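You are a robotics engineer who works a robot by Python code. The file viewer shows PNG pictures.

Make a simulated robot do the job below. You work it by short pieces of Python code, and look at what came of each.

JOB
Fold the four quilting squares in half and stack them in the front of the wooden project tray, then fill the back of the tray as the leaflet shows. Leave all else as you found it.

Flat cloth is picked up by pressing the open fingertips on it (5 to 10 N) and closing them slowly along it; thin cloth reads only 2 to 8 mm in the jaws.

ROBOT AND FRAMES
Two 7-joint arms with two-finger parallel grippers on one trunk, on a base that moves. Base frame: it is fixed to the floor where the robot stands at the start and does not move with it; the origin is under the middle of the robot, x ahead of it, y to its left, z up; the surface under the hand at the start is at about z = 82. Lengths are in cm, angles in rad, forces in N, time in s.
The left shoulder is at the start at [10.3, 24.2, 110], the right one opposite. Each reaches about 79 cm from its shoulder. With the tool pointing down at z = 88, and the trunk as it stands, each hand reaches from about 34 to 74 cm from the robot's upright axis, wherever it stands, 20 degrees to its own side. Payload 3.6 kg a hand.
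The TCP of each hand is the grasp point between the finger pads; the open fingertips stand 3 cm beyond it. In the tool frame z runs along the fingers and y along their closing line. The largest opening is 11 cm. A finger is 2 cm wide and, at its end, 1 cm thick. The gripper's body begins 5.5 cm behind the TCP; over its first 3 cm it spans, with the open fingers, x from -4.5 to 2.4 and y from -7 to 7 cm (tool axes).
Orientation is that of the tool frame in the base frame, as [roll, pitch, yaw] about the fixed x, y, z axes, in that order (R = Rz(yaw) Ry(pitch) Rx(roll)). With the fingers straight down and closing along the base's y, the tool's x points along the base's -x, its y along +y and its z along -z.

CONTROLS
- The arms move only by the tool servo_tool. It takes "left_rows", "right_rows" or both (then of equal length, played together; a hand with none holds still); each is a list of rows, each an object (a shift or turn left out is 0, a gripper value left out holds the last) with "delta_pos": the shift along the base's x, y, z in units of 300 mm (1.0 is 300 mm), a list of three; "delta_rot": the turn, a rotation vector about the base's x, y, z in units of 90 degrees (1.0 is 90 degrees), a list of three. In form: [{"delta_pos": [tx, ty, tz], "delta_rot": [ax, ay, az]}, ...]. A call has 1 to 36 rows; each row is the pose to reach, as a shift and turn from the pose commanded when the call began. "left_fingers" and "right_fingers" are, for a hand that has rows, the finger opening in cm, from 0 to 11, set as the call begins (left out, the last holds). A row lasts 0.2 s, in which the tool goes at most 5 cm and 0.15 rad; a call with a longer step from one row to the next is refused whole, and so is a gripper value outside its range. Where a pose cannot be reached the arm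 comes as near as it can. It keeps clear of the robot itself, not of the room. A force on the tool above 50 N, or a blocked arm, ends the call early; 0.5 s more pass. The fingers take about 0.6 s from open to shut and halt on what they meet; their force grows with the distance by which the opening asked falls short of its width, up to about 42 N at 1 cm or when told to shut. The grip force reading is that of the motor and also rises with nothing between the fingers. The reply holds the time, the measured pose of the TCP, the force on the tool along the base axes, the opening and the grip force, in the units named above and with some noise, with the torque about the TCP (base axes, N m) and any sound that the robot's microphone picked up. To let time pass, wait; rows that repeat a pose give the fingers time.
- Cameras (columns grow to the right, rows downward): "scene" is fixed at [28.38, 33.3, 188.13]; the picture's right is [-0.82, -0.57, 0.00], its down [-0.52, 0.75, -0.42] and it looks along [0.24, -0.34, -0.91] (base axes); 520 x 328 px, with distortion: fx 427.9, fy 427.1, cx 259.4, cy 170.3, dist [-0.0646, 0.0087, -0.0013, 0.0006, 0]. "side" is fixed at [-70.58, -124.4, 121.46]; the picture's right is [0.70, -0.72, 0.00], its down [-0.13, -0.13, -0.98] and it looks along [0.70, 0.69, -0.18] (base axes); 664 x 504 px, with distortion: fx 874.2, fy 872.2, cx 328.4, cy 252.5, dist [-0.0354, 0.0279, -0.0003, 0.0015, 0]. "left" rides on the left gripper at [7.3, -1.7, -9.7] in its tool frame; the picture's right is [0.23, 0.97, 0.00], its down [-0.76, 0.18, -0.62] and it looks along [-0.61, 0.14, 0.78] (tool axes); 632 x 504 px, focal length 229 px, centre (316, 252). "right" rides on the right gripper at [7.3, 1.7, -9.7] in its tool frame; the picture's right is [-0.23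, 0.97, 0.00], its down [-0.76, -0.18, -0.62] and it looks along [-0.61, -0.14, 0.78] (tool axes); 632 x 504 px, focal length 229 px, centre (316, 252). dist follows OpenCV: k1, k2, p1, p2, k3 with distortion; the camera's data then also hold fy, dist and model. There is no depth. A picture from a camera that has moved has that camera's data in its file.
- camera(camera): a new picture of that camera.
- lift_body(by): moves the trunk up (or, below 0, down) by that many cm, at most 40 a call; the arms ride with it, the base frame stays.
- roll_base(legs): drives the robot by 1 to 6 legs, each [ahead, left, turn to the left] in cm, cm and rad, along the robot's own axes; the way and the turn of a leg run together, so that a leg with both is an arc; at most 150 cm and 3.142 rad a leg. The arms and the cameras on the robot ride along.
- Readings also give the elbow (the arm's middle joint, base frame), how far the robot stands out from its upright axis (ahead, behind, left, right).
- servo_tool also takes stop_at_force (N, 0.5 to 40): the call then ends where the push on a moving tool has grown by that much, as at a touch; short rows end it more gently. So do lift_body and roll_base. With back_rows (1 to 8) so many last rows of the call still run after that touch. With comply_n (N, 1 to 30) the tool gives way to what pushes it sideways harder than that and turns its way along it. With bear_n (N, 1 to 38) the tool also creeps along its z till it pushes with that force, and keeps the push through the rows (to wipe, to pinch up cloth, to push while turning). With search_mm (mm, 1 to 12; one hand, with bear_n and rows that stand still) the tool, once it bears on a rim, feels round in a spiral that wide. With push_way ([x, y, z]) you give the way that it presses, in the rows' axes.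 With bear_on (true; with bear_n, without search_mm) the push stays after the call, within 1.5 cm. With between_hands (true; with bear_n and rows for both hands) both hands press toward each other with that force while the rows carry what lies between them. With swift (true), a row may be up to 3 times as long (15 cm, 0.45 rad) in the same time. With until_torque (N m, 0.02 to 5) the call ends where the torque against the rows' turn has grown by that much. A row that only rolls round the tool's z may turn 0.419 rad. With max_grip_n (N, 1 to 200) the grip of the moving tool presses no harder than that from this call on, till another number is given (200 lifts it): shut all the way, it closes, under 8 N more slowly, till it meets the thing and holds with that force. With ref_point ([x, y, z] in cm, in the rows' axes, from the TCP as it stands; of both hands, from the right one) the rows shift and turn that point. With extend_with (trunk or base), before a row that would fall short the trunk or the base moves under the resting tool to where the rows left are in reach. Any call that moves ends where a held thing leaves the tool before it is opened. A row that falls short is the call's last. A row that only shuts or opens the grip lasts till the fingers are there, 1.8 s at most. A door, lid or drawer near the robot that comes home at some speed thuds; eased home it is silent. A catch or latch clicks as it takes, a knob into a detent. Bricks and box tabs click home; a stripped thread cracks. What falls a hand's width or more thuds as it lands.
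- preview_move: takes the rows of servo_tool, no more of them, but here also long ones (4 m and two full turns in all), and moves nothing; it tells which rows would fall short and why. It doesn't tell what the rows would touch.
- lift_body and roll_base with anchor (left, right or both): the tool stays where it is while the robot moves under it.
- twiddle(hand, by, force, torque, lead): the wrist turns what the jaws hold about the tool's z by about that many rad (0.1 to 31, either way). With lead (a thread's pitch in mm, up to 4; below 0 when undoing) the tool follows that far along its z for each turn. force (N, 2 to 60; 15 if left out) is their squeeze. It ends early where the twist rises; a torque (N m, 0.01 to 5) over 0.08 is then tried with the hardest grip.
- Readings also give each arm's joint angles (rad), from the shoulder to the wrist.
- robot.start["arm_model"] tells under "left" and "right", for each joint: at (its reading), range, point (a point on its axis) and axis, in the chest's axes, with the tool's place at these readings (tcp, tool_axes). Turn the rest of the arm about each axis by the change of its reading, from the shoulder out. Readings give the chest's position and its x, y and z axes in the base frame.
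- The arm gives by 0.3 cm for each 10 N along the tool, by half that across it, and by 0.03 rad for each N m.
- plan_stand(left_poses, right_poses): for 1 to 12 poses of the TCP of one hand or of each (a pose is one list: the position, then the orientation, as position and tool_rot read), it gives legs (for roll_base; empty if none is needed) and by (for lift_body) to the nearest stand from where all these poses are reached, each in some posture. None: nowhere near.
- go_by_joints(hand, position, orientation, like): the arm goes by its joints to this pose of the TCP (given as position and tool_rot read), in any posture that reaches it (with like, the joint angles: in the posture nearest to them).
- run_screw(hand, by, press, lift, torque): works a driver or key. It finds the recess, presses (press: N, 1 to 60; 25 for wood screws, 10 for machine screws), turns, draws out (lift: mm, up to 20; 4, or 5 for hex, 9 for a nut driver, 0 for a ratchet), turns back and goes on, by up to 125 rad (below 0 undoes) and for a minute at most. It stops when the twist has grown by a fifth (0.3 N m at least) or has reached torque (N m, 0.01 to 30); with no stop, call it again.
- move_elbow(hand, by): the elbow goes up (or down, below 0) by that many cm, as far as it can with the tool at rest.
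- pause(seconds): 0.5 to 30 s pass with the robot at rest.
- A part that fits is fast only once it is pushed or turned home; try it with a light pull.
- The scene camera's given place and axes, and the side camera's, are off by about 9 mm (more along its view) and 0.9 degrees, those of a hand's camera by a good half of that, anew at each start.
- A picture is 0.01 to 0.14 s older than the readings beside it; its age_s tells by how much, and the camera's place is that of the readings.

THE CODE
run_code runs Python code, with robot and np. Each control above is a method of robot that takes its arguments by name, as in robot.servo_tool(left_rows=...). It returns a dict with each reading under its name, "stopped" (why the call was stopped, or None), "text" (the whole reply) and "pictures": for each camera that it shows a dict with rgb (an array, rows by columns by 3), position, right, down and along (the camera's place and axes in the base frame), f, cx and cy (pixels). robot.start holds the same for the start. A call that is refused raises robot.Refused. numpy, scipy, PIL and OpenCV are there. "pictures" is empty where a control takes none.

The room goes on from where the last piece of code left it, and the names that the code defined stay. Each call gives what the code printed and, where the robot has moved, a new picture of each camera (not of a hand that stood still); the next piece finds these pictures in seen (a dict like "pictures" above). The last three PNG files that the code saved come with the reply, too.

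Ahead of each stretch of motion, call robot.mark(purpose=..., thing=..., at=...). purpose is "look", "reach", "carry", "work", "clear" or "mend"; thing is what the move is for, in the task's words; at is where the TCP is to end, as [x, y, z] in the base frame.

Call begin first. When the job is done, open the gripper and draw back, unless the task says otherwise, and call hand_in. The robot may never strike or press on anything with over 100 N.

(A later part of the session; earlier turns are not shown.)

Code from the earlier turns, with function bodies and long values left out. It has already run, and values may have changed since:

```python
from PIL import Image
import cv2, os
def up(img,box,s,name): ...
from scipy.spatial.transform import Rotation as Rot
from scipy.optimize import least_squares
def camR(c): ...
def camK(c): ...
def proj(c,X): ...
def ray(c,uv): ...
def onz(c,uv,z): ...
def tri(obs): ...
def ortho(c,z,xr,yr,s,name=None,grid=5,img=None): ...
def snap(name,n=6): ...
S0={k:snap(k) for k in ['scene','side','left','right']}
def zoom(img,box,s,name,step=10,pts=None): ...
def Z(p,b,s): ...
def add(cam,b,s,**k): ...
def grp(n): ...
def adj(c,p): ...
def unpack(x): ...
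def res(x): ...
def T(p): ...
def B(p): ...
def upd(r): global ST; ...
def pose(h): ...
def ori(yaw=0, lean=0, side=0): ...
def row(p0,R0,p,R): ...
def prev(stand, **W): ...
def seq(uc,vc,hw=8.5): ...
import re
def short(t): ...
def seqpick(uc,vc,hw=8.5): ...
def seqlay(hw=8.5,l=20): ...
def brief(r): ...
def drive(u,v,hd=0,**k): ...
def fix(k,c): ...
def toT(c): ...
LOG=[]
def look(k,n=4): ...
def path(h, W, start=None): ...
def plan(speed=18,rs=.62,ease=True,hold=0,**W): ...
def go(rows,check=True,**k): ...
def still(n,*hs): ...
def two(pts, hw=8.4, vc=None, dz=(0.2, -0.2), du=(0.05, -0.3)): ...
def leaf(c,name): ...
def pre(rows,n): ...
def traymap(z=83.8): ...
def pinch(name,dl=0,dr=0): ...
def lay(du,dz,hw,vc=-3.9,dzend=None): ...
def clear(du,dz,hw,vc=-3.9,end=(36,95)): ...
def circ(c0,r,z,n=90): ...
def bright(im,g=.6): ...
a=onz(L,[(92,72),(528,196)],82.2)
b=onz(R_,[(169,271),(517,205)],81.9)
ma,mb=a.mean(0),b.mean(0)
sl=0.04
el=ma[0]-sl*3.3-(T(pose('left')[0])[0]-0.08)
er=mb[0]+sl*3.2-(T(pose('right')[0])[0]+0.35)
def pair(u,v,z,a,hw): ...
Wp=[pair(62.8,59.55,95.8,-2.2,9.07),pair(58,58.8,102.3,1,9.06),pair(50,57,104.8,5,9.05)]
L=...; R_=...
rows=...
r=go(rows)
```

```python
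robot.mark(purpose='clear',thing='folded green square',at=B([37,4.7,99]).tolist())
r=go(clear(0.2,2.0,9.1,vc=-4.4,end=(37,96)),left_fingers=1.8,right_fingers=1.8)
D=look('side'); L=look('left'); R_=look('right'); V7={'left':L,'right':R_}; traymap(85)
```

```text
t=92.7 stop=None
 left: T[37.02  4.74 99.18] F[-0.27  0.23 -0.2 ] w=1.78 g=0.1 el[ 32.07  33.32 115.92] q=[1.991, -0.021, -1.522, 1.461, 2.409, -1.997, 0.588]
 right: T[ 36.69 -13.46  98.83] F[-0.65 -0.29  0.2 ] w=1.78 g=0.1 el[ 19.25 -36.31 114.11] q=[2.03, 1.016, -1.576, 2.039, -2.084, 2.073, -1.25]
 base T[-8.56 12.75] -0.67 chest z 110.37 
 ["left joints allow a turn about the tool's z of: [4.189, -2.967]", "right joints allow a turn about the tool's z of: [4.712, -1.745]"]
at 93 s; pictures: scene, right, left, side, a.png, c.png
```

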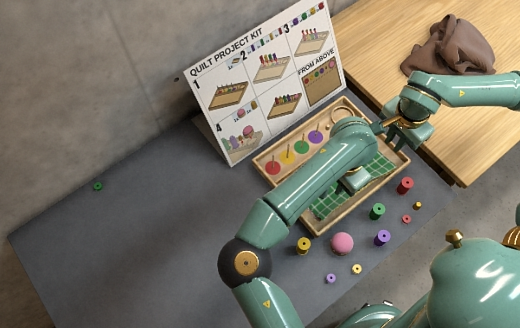

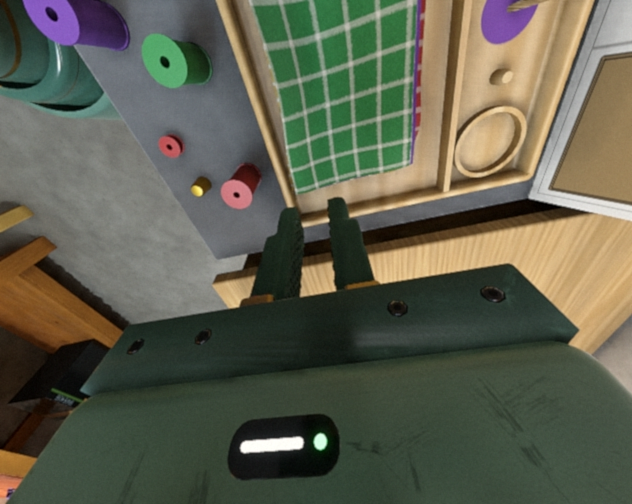

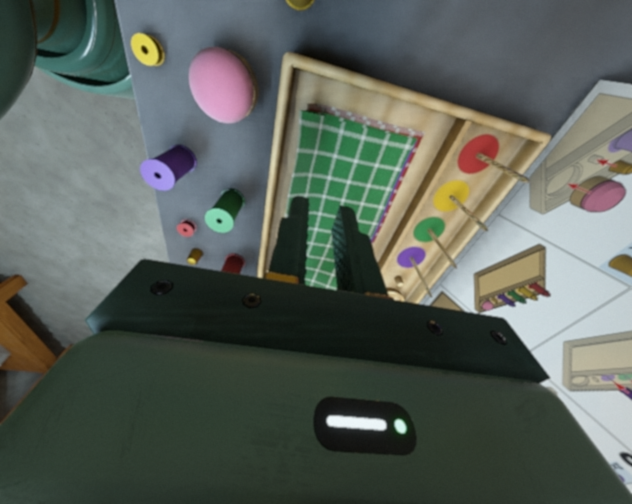

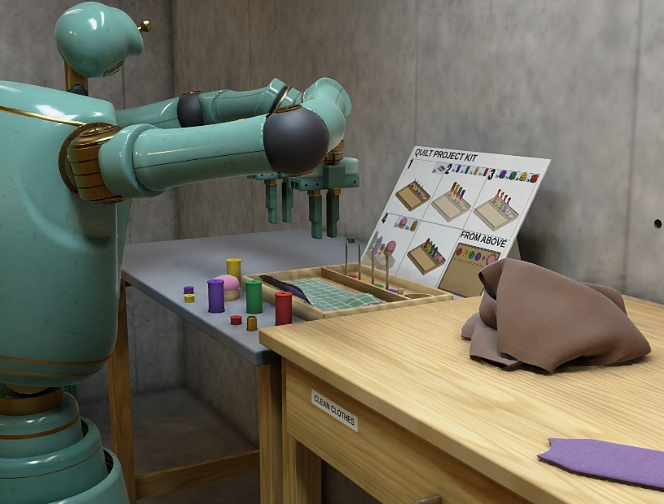

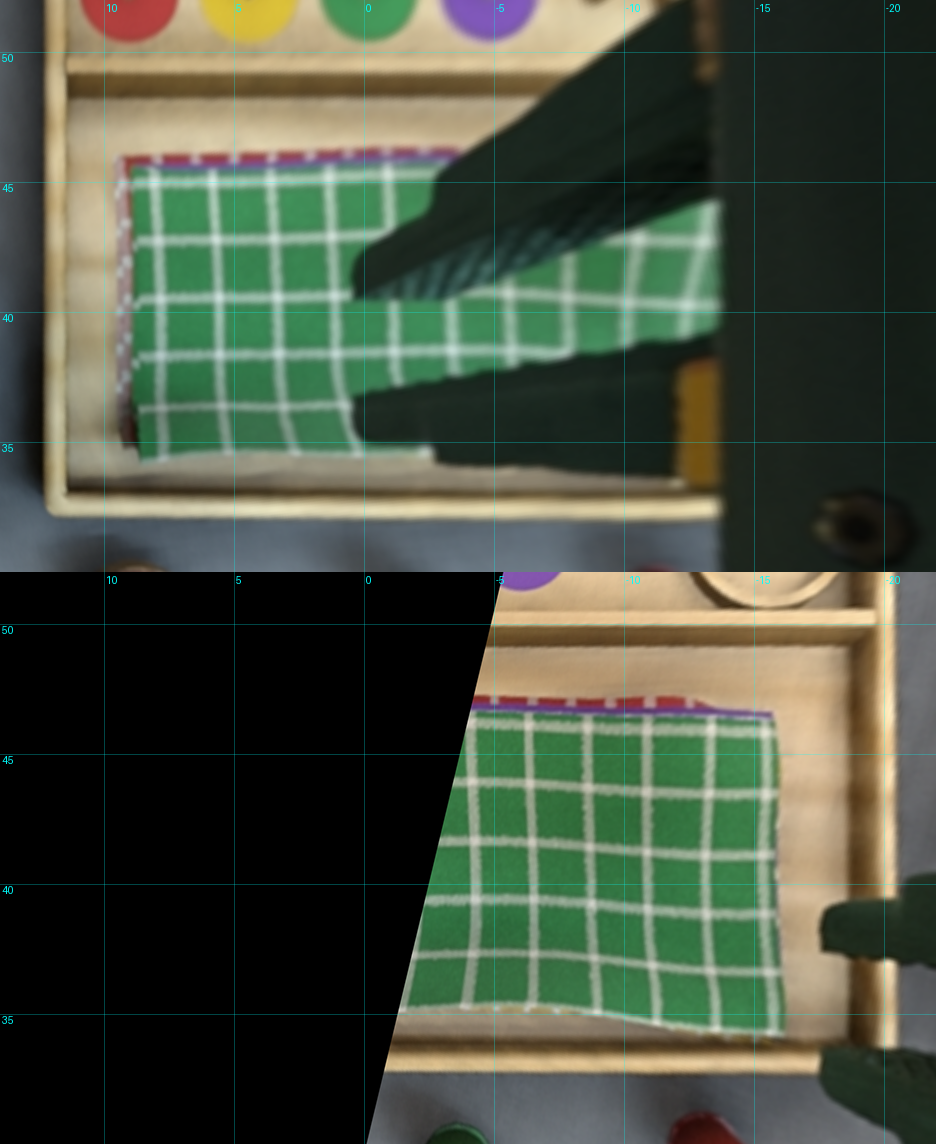

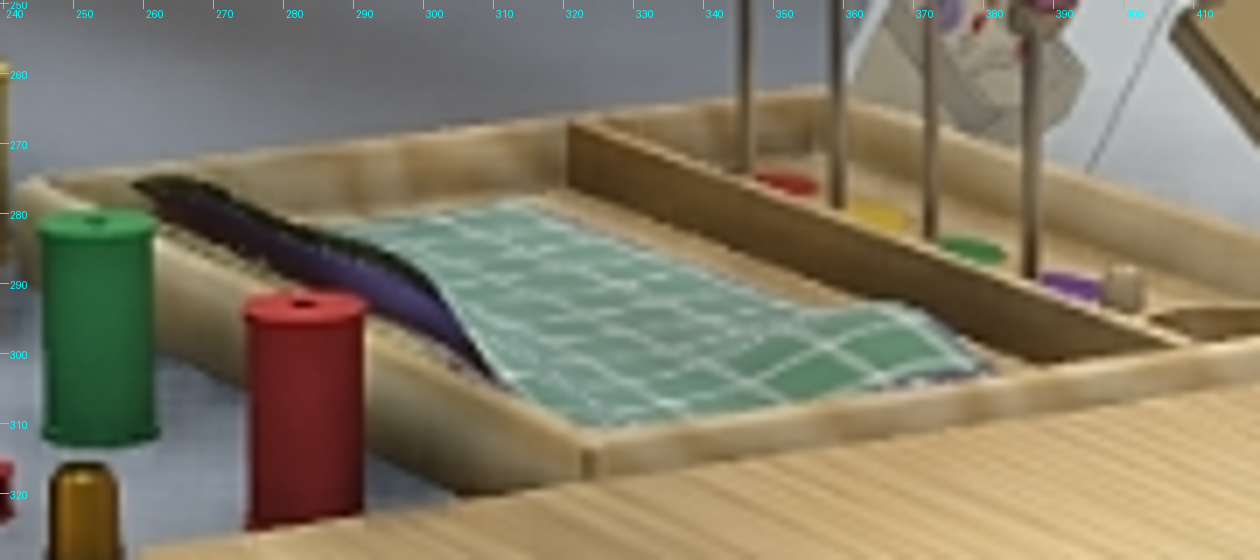

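```python
IT=dict(sR=(28.2,-13.75,88.3),sG=(27.64,-3.28,88.3),sP=(22.09,.5,88.3),sY=(32.39,16.64,88.3),bR=(21.78,-8.75,85.3),bY=(20.41,9.64,85.3),bP=(22.66,15.96,85.3),th=(22.59,-13.43,85.8),cu=(27.4,8.5,87.2))
PG=dict(R=(53.53,8.9),Y=(53.55,3.92),G=(53.55,-1.02),P=(53.55,-6.0),T=(53.56,-10.32),C=(53.55,-15.7))
def p6(p,R): return B(p).tolist()+R.as_euler('xyz').tolist()
ps=[p6(IT[k],ori(0)) for k in('sR','sP','sY','bR','bY','bP')]+[p6((*PG[k],z),ori(0)) for k,z in(('R',99),('R',89.5),('P',99),('C',88.5))]
print(robot.plan_stand(right_poses=ps)['text']); 
def reach1(st,h,p,R,via=None):
    t=prev(st,**{h:[((p[0],p[1],max(p[2],98)),R),(p,R)]})
    return 'ok' if 'every row' in t else re.search(r'\(row \d+: (.*?)(; another|; the last|; no clear|; with|\)$)',t,re.S).group(1).replace(' (1 is at the shoulder)','')[:70]
for st in [(-12,18,0),(-14,20,0),(-12,12,10)]:
    print(st)
    for k,p in IT.items():
        t=reach1(st,'right',p,ori(0))
        if t!='ok': print('  ',k,t)
    for k,p in PG.items():
        t=reach1(st,'right',(*p,89),ori(0))
        if t!='ok': print('  ',k,t)
```

```text
legs: [[7.5, 0.0, 0.0], [0.0, 0.0, 0.524]]
by: 20.0
(-12, 18, 0)
   sY the arm would meet the other arm; short by 16.1 cm and 1.03 rad
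   bP the arm would meet the other arm; short by 12.1 cm and 0.716 rad
   cu the arm would meet the other arm; short by 5.0 cm and 0.436 rad
   R joint 7 at its end; short by 0.8 cm and 0.052 rad
   Y joint 7 at its end; short by 1.1 cm and 0.07 rad
   G joint 7 at its end; short by 1.4 cm and 0.105 rad
   P joint 7 at its end; short by 2.0 cm and 0.157 rad
   T joint 7 at its end; short by 2.7 cm and 0.209 rad
   C joint 7 at its end; short by 3.8 cm and 0.279 rad
(-14, 20, 0)
   sY the arm would meet the other arm; short by 14.1 cm and 0.995 rad
   bP the arm would meet the other arm; short by 10.6 cm and 0.698 rad
   cu the arm would meet the other arm; short by 4.2 cm and 0.436 rad
   R joint 7 at its end; short by 2.1 cm and 0.122 rad
   Y joint 7 at its end; short by 2.2 cm and 0.14 rad
   G joint 7 at its end; short by 2.6 cm and 0.175 rad
   P joint 7 at its end; short by 3.2 cm and 0.227 rad
   T joint 7 at its end; short by 3.9 cm and 0.279 rad
   C joint 7 at its end; short by 5.1 cm and 0.332 rad
(-12, 12, 10)
   sP joint 4 at its end; short by 0.8 cm and 0.052 rad
   sY the arm would meet the other arm; short by 14.4 cm and 0.89 rad
   bR joint 4 at its end; short by 3.3 cm and 0.279 rad
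   bP the arm would meet the other arm; short by 12.1 cm and 0.646 rad
   th joint 4 at its end; short by 2.6 cm and 0.209 rad
   cu the arm would meet the other arm; short by 2.9 cm and 0.227 rad
   T joint 7 at its end; short by 0.6 cm and 0.052 rad
   C joint 7 at its end; short by 1.7 cm and 0.122 rad
at 93 s; pictures: scene, side
```

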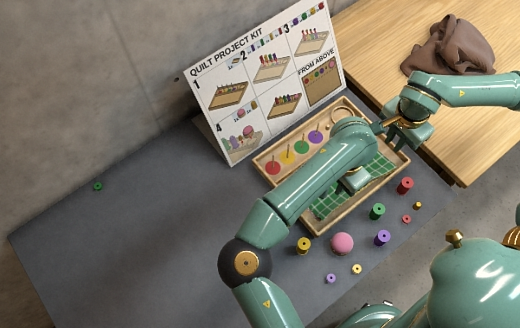

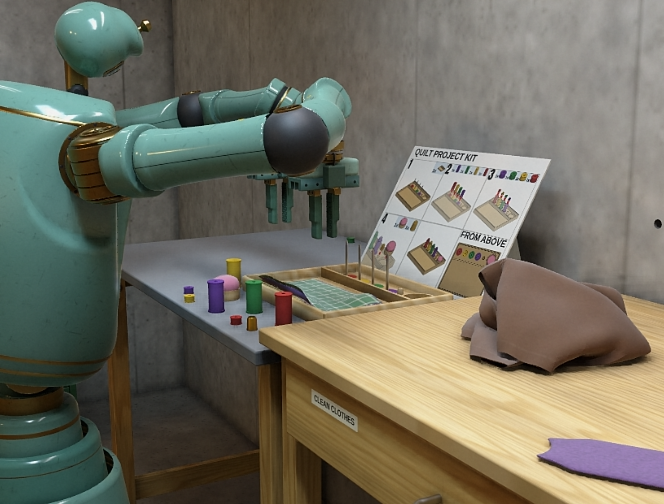

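```python
def reach2(st,p,R):
    Q=Rot.from_euler('z',st[2],degrees=True); pk=Q.apply([38,33,0])+[st[0],st[1],102]; Rk=ori(-60+st[2])
    t=prev(st,left=[(pk,Rk)]*3,right=[((Q.apply([45,-24,0])+[st[0],st[1],99]),R),((p[0],p[1],max(p[2],99 if p[0]>50 else 94)),R),(p,R)])
    return 'ok' if 'every row' in t else re.search(r'\((row \d+: .*?)(; another|; the last|; no clear|; with|\)$)',t,re.S).group(1).replace(' (1 is at the shoulder)','')[:80]
for st in [(-11,12,0),(-12,18,0),(-13,20,0),(-12,15,0),(-8.56,12.75,-0.67)]:
    print(st)
    for k,p in IT.items():
        t=reach2(st,p,ori(-45))
        if t!='ok': print('  ',k,t)
    for k,p in PG.items():
        t=reach2(st,(*p,89),ori(-45))
        if t!='ok': print('  ',k,t)
```

```text
(-11, 12, 0)
   bR row 2: joint 4 at its end; short by 1.1 cm and 0.0 rad
   th row 2: joint 4 at its end; short by 0.4 cm and 0.0 rad
(-12, 18, 0)
(-13, 20, 0)
(-12, 15, 0)
   bR row 3: joint 4 at its end; short by 8.7 cm and 0.0 rad
(-8.56, 12.75, -0.67)
   bR row 2: joint 4 at its end; short by 3.4 cm and 0.0 rad
   th row 2: joint 4 at its end; short by 2.5 cm and 0.0 rad
at 93 s; pictures: scene, side
```

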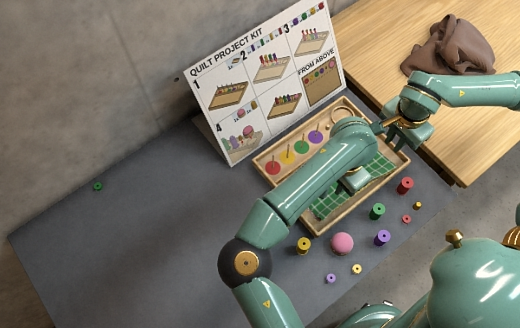

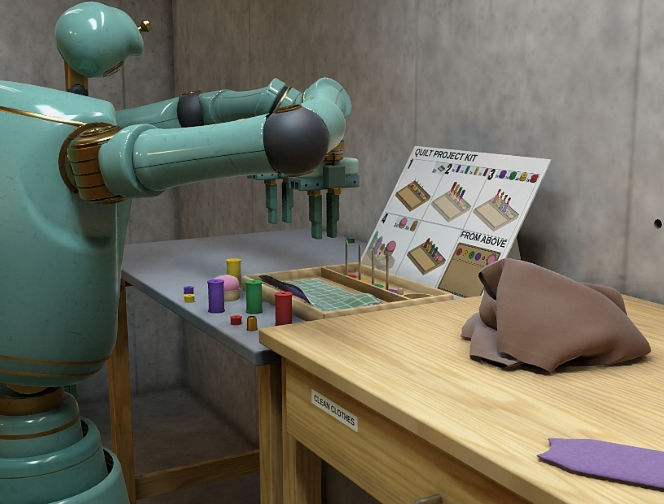

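```python
O45=ori(-45)
robot.mark(purpose='reach',thing='purple spool',at=B([22.1,.5,88.3]).tolist())
rows=plan(speed=22,left=[((36.5,32,101),ori(-80)),((35,46,102),ori(-70))],right=[((26,-3,97),ori(-55)),((22.1,.5,92.5),O45)])
r=go(rows,right_fingers=5.0)
```

```text
t=95.7 stop=None
 left: T[ 35.01  46.03 102.04] F[-0.15  0.16 -0.1 ] w=1.78 g=0.0 el[ 14.56  65.35 114.  ] q=[2.1, 1.22, -1.539, 2.044, 2.618, -2.257, 0.456]
 right: T[22.26  0.57 92.49] F[0.26 0.18 0.8 ] w=4.98 g=0.1 el[ 27.55 -27.9  111.61] q=[1.866, 0.646, -1.557, 2.512, -2.112, 1.897, -1.108]
 base T[-8.56 12.75] -0.67 chest z 110.39 
 ["left joints allow a turn about the tool's z of: [3.84, -2.967]", "right joints allow a turn about the tool's z of: [0.0, 0.0]"]
at 96 s; pictures: scene, right, left, side
```

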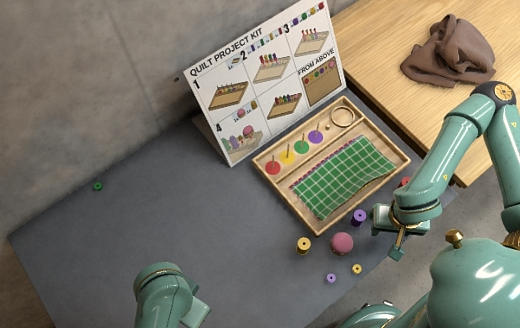

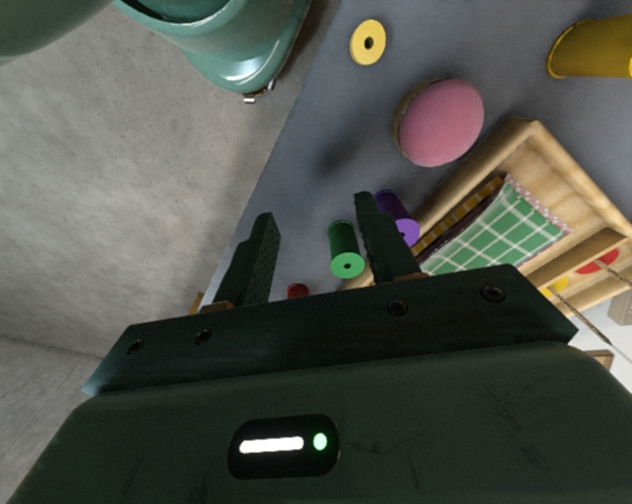

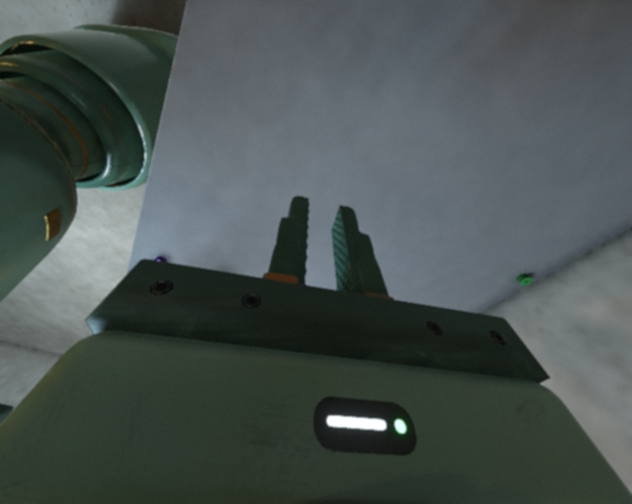

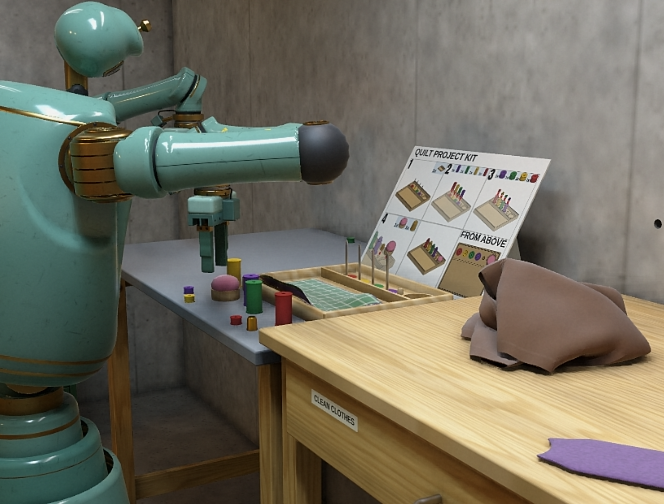

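```python
S=look('scene'); D=look('side'); R_=look('right'); VP=R_
print(r['text'][-400:])
ortho(S,87.5,(15,62),(-25,25),22,'a.png')
zoom(D['rgb'],(170,225,310,340),8,'b.png',10)
zoom(bright(R_['rgb'],.8),(260,0,560,310),4,'c.png',20)
```

```text
[18.79, -34.41, 111.61]
left joints allow a turn about the tool's z of: [3.84, -2.967]
right joints allow a turn about the tool's z of: [0.0, 0.0]
trunk travel left (down, up): [-21.7, 54.6]
robot x, y, heading: [-4.71, 14.62, -0.291]
stands out: [50.0, 31.0, 59.0, 47.0]
chest position: [3.01, 12.65, 110.39]
chest axes: [[0.9325, -0.2766, -0.2322], [0.2844, 0.9587, 0.0], [0.2226, -0.066, 0.9727]]
at 96 s; pictures: a.png, b.png, c.png
```

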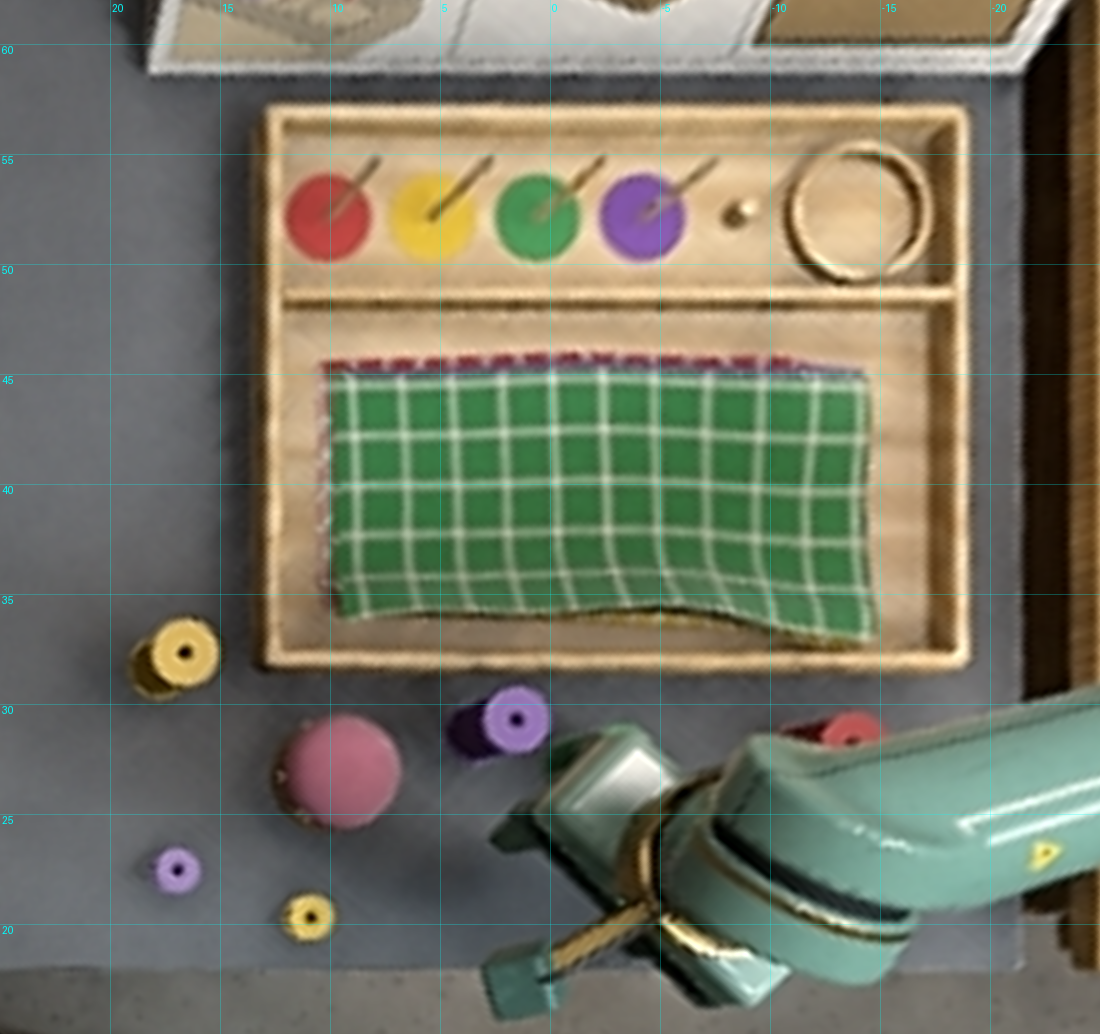

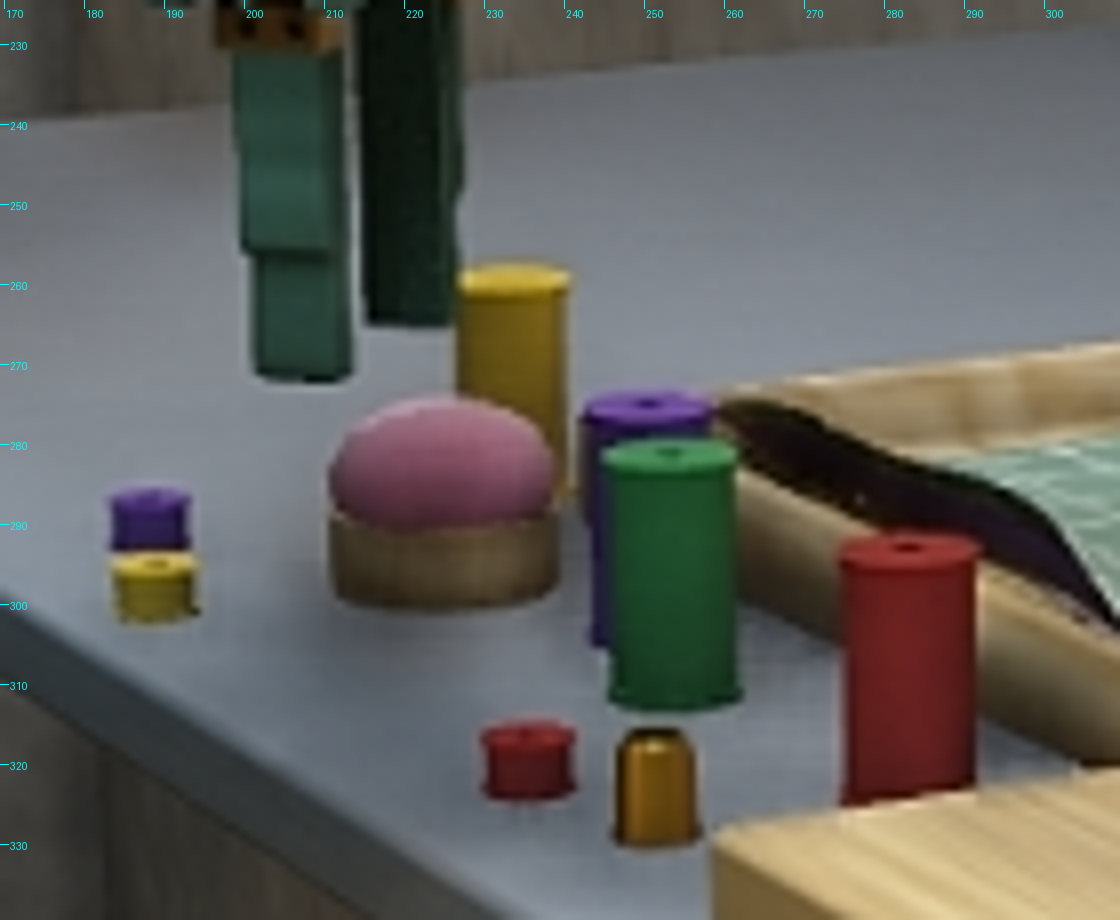

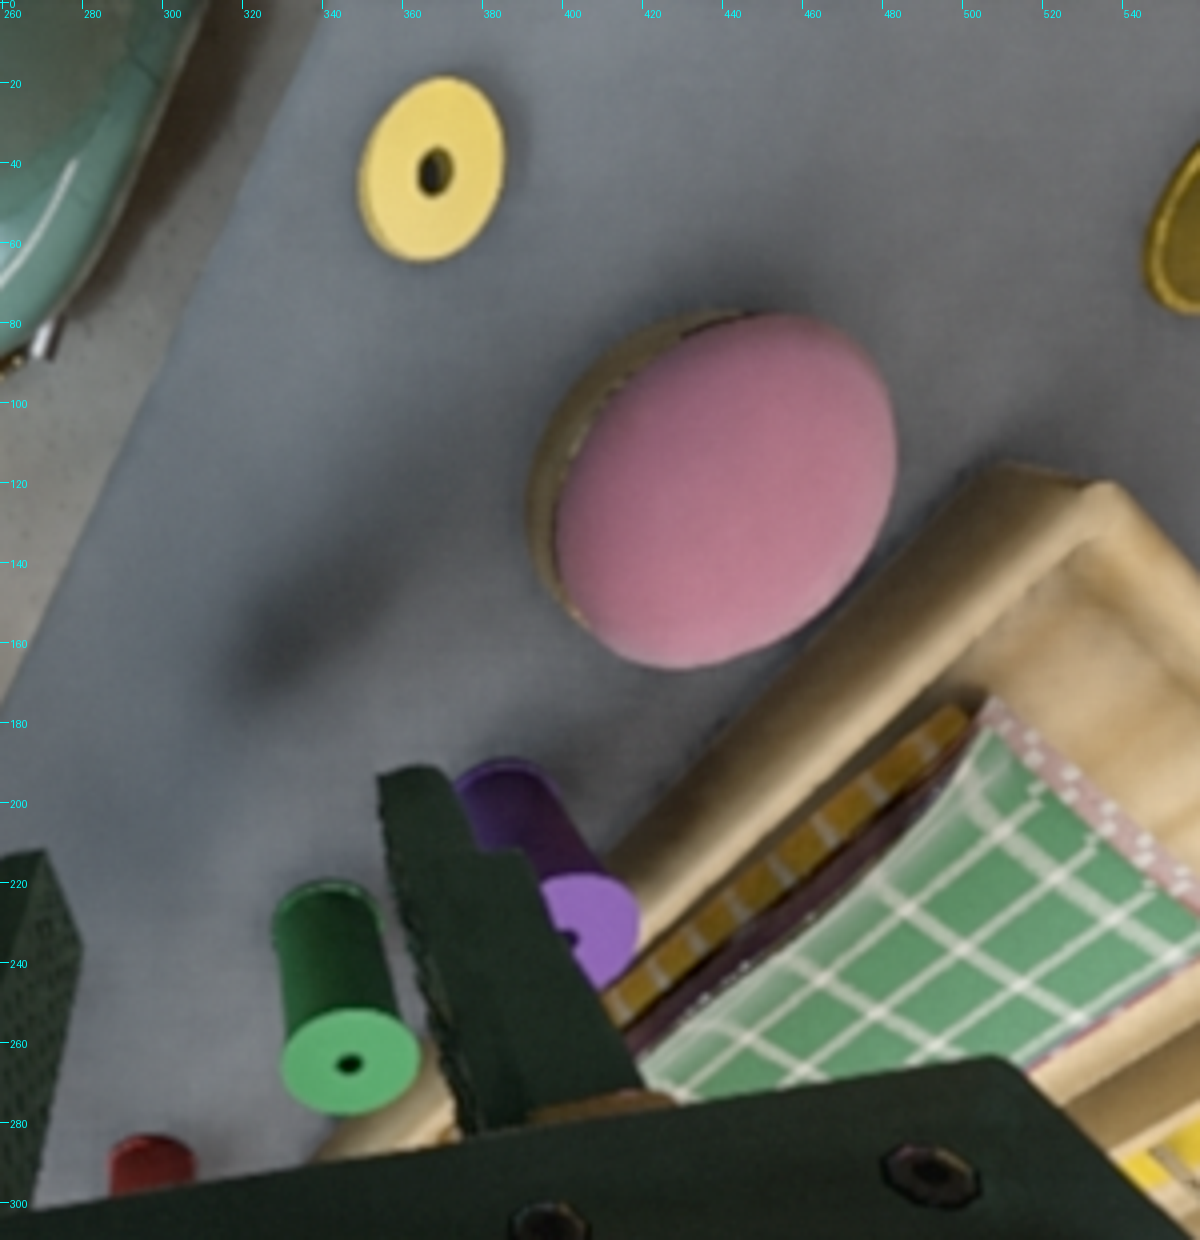

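```python
def tile(items,name,cols=2):
    ims=[]
    for it in items:
        zoom(*it[:3],'_t.png',*it[3:]); ims.append(Image.open('_t.png').copy())
    os.remove('_t.png')
    w=max(i.width for i in ims);h=max(i.height for i in ims); n=(len(ims)+cols-1)//cols
    I=Image.new('RGB',(w*cols,h*n))
    for k,i in enumerate(ims): I.paste(i,((k%cols)*w,(k//cols)*h))
    I.save(name)
a=bright(LOG[2]['rgb'],.55)
tile([(a,(180,205,260,320),8,10),(a,(395,170,475,285),8,10)],'a.png')
a=bright(LOG[5]['rgb'],.55)
tile([(a,(230,195,310,310),8,10),(a,(330,180,410,295),8,10)],'b.png')
```

```text
at 96 s; pictures: a.png, b.png
```

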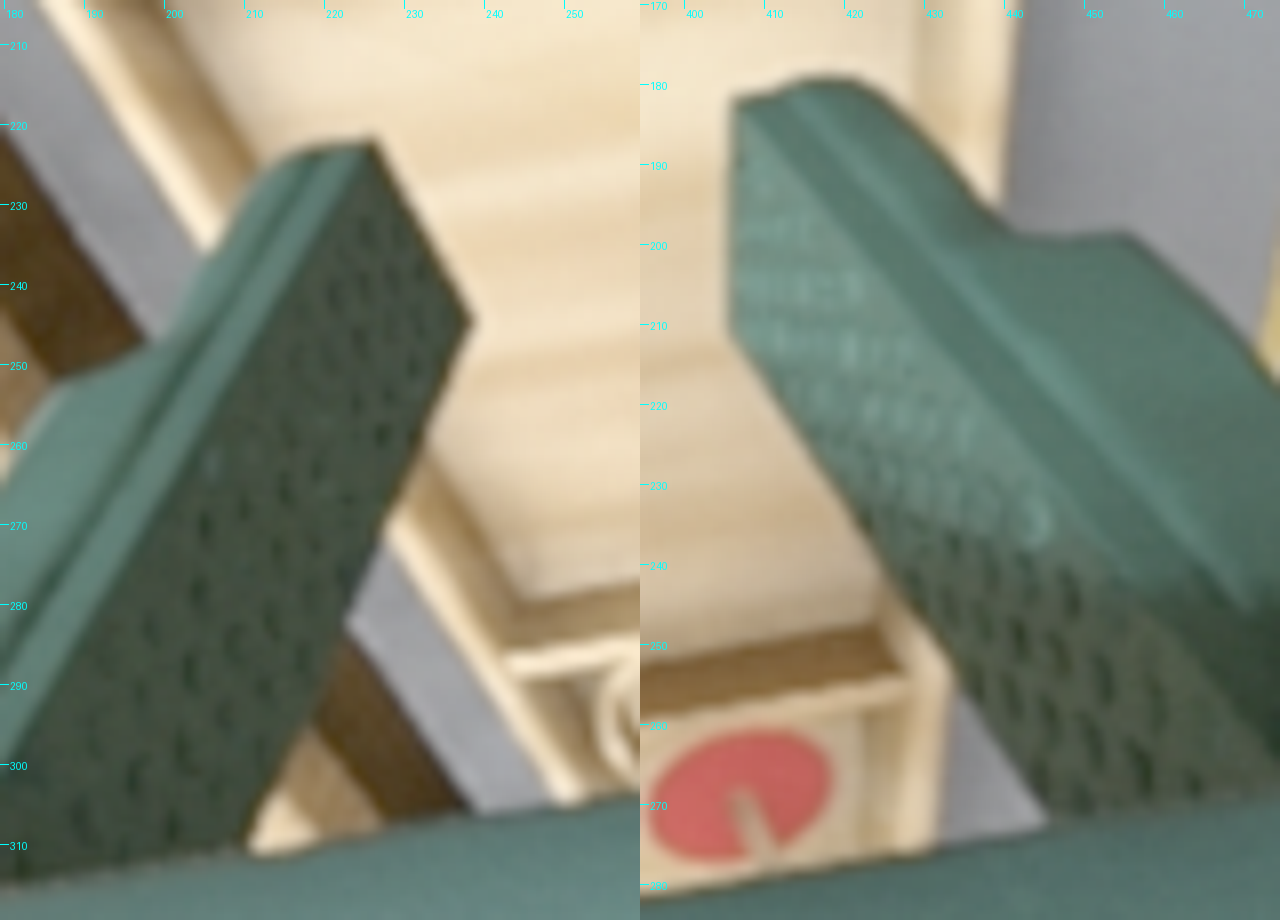

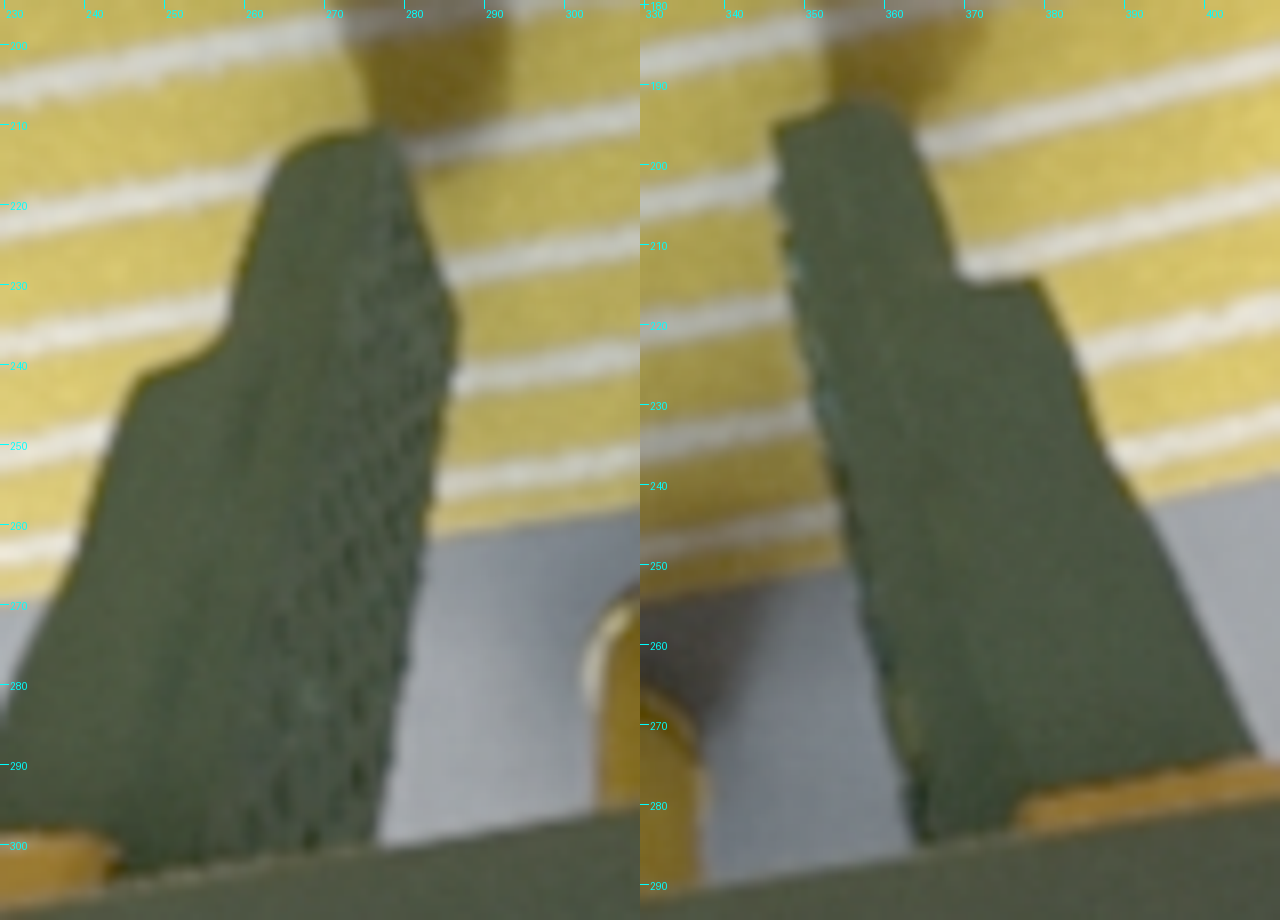

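```python
# nominal camera in the tool frame
c=S0['right']; p0=np.array(robot.start['right_position']); R0=Rot.from_euler('xyz',robot.start['right_tool_rot'])
NOM=dict(position=R0.inv().apply(c['position']-p0),f=c['f'],cx=c['cx'],cy=c['cy'])
NOM['right'],NOM['down'],NOM['along']=R0.inv().apply(camR(c)); print(NOM)
PT=[(11,1,-1,Z((376,135),(180,205),8)),(11,-1,-1,Z((475,322),(180,205),8)),(11,1,1,Z((93,98),(395,170),8)),(11,-1,1,Z((88,330),(395,170),8)),
    (4.02,1,-1,Z((386,126),(230,195),8)),(4.02,-1,-1,Z((460,312),(230,195),8)),(4.02,1,1,Z((131,125),(330,180),8))]
ED=[(11,-1,-1,Z((246,850),(180,205),8)),(11,-1,1,Z((410,822),(395,170),8)),(4.02,-1,-1,Z((376,848),(230,195),8)),(4.02,1,1,Z((275,845),(330,180),8))]
def resm(x):
    cam=adj(NOM,x[:6]); hx,zt,g=x[6:9]; r=[]
    for w,sx,sy,uv in PT: r+=list((proj(cam,[sx*hx,sy*(w/2+g),zt])-uv)/.4)
    for w,sx,sy,uv in ED:
        a,b=proj(cam,np.array([[sx*hx,sy*(w/2+g),3],[sx*hx,sy*(w/2+g),-2]])); d=(b-a)/np.linalg.norm(b-a); e=np.array(uv)-a; r.append((d[0]*e[1]-d[1]*e[0])/.4)
    return np.r_[r,x[:3]/.35,x[3:6]/.007,(hx-1)/.1,(zt-3)/.05,g/.1]
s=least_squares(resm,np.r_[np.zeros(6),1,3,0]); print(s.x[:3],np.degrees(s.x[3:6]),s.x[6:],resm(s.x))
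CT=adj(NOM,s.x[:6])
def hcam(c):
    # right camera from the told TCP pose and the fitted mount, table frame
    st=c['st']; p=np.array(st['right_position']); R=Rot.from_euler('xyz',st['right_tool_rot']); d=dict(c)
    d['position']=T(p+R.apply(CT['position'])); d['right'],d['down'],d['along']=T(R.apply(camR(CT))); return d
H=hcam(VP)
for z in (87.2,87.5): print('green',onz(H,Z((349,1064),(260,0),4),z),'purple',onz(H,Z((567,939),(260,0),4),z),'yb',onz(H,Z((435,171),(260,0),4),z-4.25))
print('scene purple',onz(S,(359.5,215.5),87.54))
```

```text
{'position': array([ 7.32,  1.68, -9.74]), 'f': 229.3, 'cx': 316.0, 'cy': 252.0, 'right': array([-0.23,  0.97,  0.  ]), 'down': array([-0.76, -0.18, -0.62]), 'along': array([-0.61, -0.14,  0.78])}
[-0.33  0.15  0.16] [ 0.14 -0.29  0.47] [0.93 3.   0.06] [-0.52  0.59  0.58 -1.22 -0.03 -0.15  1.33 -1.32  1.08 -0.39  1.48  2.19 -2.57  0.42 -0.81 -1.76 -1.1   1.97 -0.94  0.42  0.45  0.34 -0.73  1.18 -0.73 -0.06  0.56]
green [27.87 -3.31 87.2 ] purple [29.56  1.58 87.2 ] yb [20.69  9.51 82.95]
green [27.69 -3.11 87.5 ] purple [29.34  1.69 87.5 ] yb [20.65  9.46 83.25]
scene purple [29.18  1.66 87.54]
at 96 s; pictures: none, as the robot has not moved
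```

```python
robot.mark(purpose='reach',thing='purple spool',at=B([29.4,1.65,88.3]).tolist())
O65=ori(-65)
rows=plan(speed=12,right=[((28.6,1.55,92.4),ori(-62)),((29.4,1.65,91.0),O65),((29.4,1.65,88.3),O65)])
r=go(rows,right_fingers=4.5)
```

```text
t=97.5 stop=None
 left: T[ 35.02  46.01 102.03] F[-0.15  0.16 -0.1 ] w=1.78 g=0.0 el[ 14.65  65.38 114.01] q=[2.1, 1.22, -1.539, 2.044, 2.618, -2.257, 0.456]
 right: T[29.29  1.6  88.21] F[ 0.12 -0.07  0.6 ] w=4.49 g=0.1 el[ 27.93 -27.36 108.81] q=[1.77, 0.627, -1.634, 2.258, -2.229, 1.841, -0.963]
 base T[-8.56 12.75] -0.67 chest z 110.39 
 ["right joints allow a turn about the tool's z of: [4.363, -2.269]"]
at 97 s; pictures: scene, right, side
```

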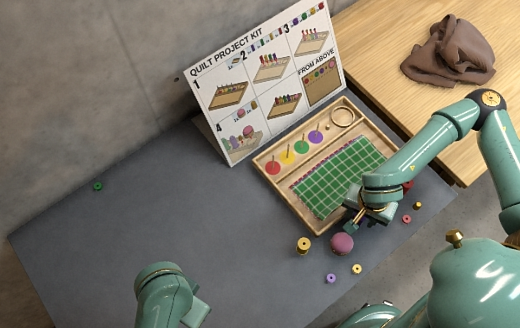

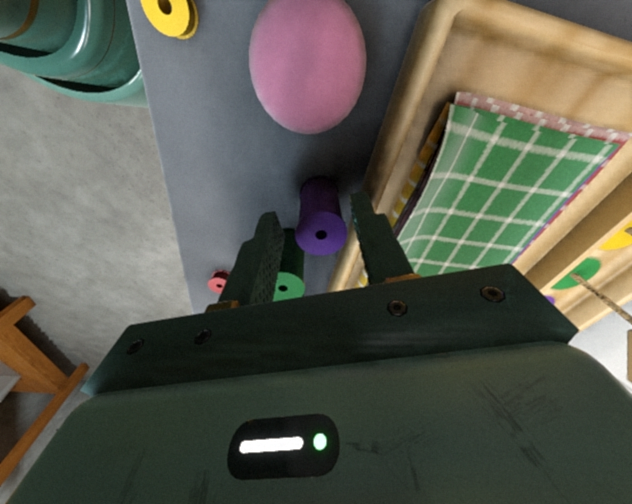

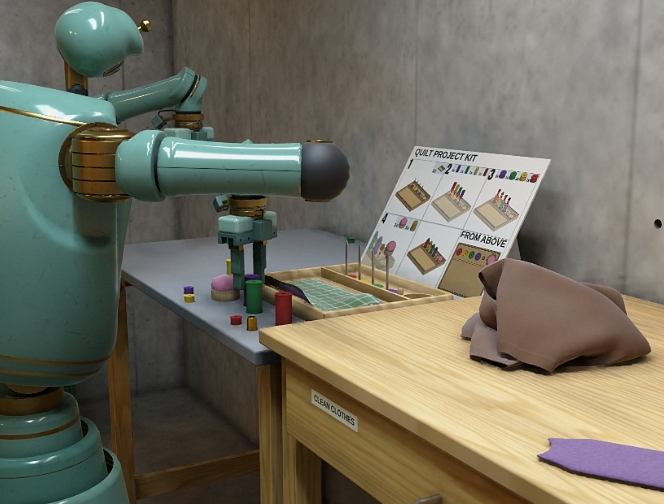

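```python
def hole(img,uv,rad=9):
    # centroid of the dark hole near uv
    g=np.asarray(img,float).max(2); u,v=uv
    for it in range(3):
        u0,v0=int(round(u)),int(round(v)); yy,xx=np.mgrid[v0-rad:v0+rad+1,u0-rad:u0+rad+1]; w=g[yy,xx]; rr=np.hypot(xx-u,yy-v)
        bg=np.median(w[(rr>rad-2)&(rr<=rad)]); lo=np.percentile(w[rr<=rad],5)
        m=np.clip(((bg-w)/(bg-lo)-.25)/.4,0,1)*(rr<=rad); u,v=(m*xx).sum()/m.sum(),(m*yy).sum()/m.sum()
    return np.array([u,v]),m.sum()
def intool(Xt):
    p,R=pose('right'); return R.inv().apply(B(Xt)-p)
R_=look('right'); H=hcam(R_); uv,a=hole(H['rgb'],(321,235)); print(uv,a)
for z in(87.2,87.4): print(z,onz(H,uv,z),intool(onz(H,uv,z)))
X=onz(H,uv,87.25)
zoom(bright(H['rgb']),(270,160,380,280),9,'a.png',10,proj(H,np.r_[circ(X,1.5,87.25,30),circ(X,1.5,81.75,30),circ(X,.31,87.25,12)]))
```

```text
[320.76 234.13] 80.90362225097024
87.2 [29.65  1.66 87.2 ] [-0.1   0.35  1.01]
87.4 [29.61  1.79 87.4 ] [0.04 0.38 0.81]
at 97 s; pictures: a.png
```

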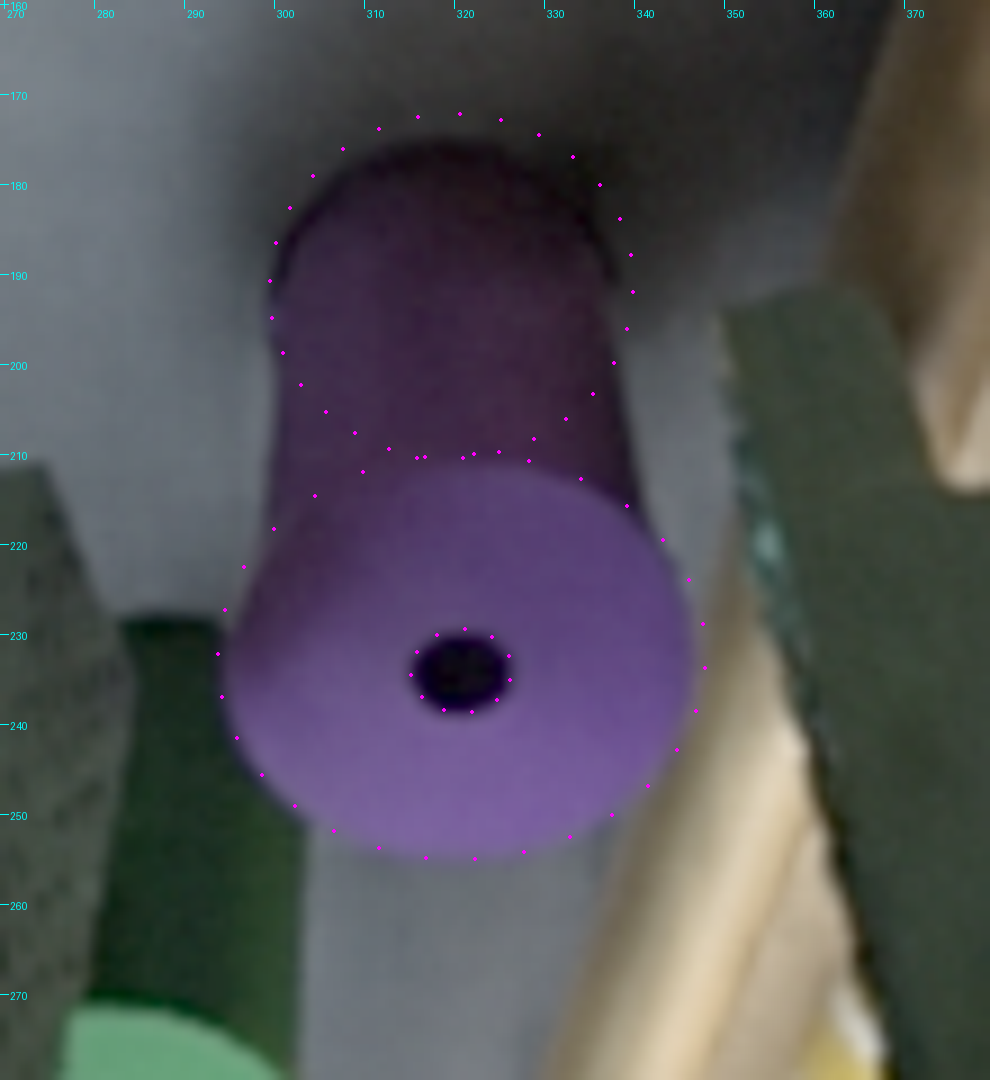

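```python
def grip(dx=0,dy=0,dz=0,f=12,n=4):
    p,R=pose('right'); d=R.apply([dx,dy,0])+[0,0,dz]
    return go({'right_rows':[{'delta_pos':(d/30).tolist()}]*n},check=False,right_fingers=0,max_grip_n=f)
r=grip(0,0.25,0,f=14)
R_=look('right'); H=hcam(R_); uv,a=hole(H['rgb'],(316,235)); print(uv,a)
for z in(87.1,87.25): print(z,onz(H,uv,z),intool(onz(H,uv,z)))
```

```text
t=98.7 stop=None
 left: T[ 35.02  46.01 102.03] F[-0.03  0.1  -0.1 ] w=1.78 g=0.0 el[ 14.65  65.38 114.01] q=[2.1, 1.22, -1.539, 2.044, 2.618, -2.257, 0.456]
 right: T[29.52  1.71 88.25] F[-0.47 -0.55  0.1 ] w=2.83 g=6.6 el[ 28.   -27.25 108.9 ] q=[1.772, 0.621, -1.632, 2.246, -2.224, 1.843, -0.97]
 base T[-8.56 12.75] -0.67 chest z 110.39 
 ["right joints allow a turn about the tool's z of: [4.363, -2.269]"]
[313.2  234.26] 92.78333333333333
87.1 [29.49  1.59 87.1 ] [-0.1  -0.08  1.15]
87.25 [29.47  1.69 87.25] [ 0.   -0.06  1.  ]
at 99 s; pictures: scene, right, side
```

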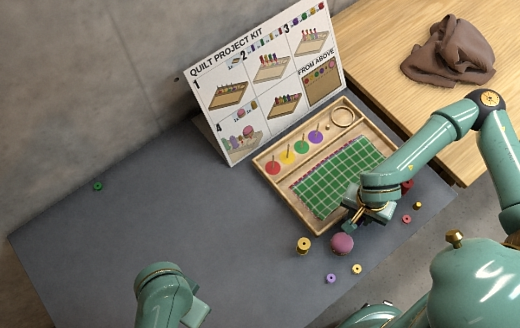

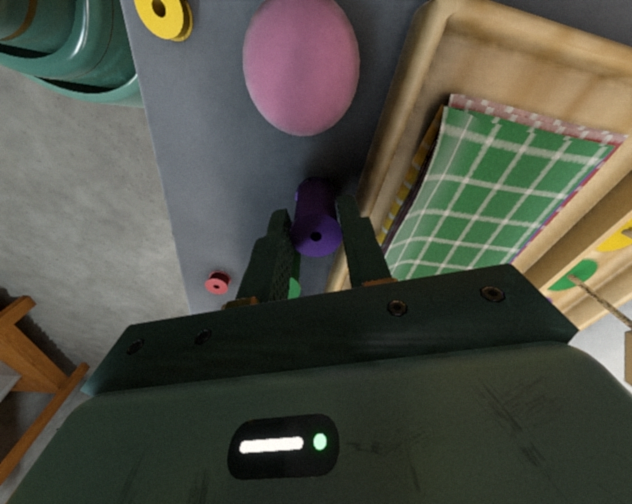

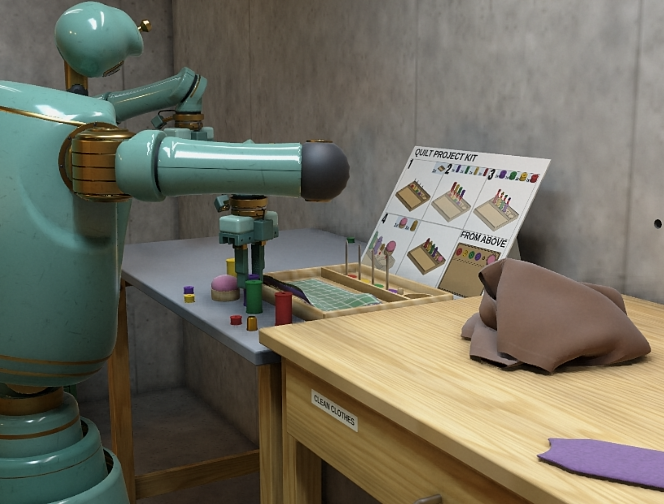

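```python
robot.mark(purpose='carry',thing='purple spool onto the purple peg',at=B([53.8,-6,89.7]).tolist())
rows=plan(speed=18,right=[((29.6,1.7,93),O65),((36,0,97),ori(-59)),((50,-5.2,99.2),ori(-46)),((53.9,-6.0,98.0),O45)])
r=go(rows)
R_=look('right',6); H=hcam(R_); D=look('side',8)
zoom(D['rgb'],(340,195,420,305),10,'a.png',10)
zoom(bright(H['rgb'],.7),(230,60,430,280),5,'b.png',10)
```

```text
t=101.5 stop=None
 left: T[ 35.02  45.99 102.04] F[-0.15  0.16 -0.1 ] w=1.78 g=0.1 el[ 14.65  65.38 114.01] q=[2.101, 1.22, -1.539, 2.044, 2.62, -2.258, 0.456]
 right: T[53.83 -6.05 98.01] F[-0.44 -0.65  0.3 ] w=2.82 g=11.7 el[ 29.68 -22.26 116.19] q=[2.039, 0.443, -1.756, 1.161, -1.965, 1.92, -2.29]
 base T[-8.56 12.75] -0.67 chest z 110.37 
 ["right joints allow a turn about the tool's z of: [5.585, -0.698]"]
at 101 s; pictures: scene, right, side, a.png, b.png
```

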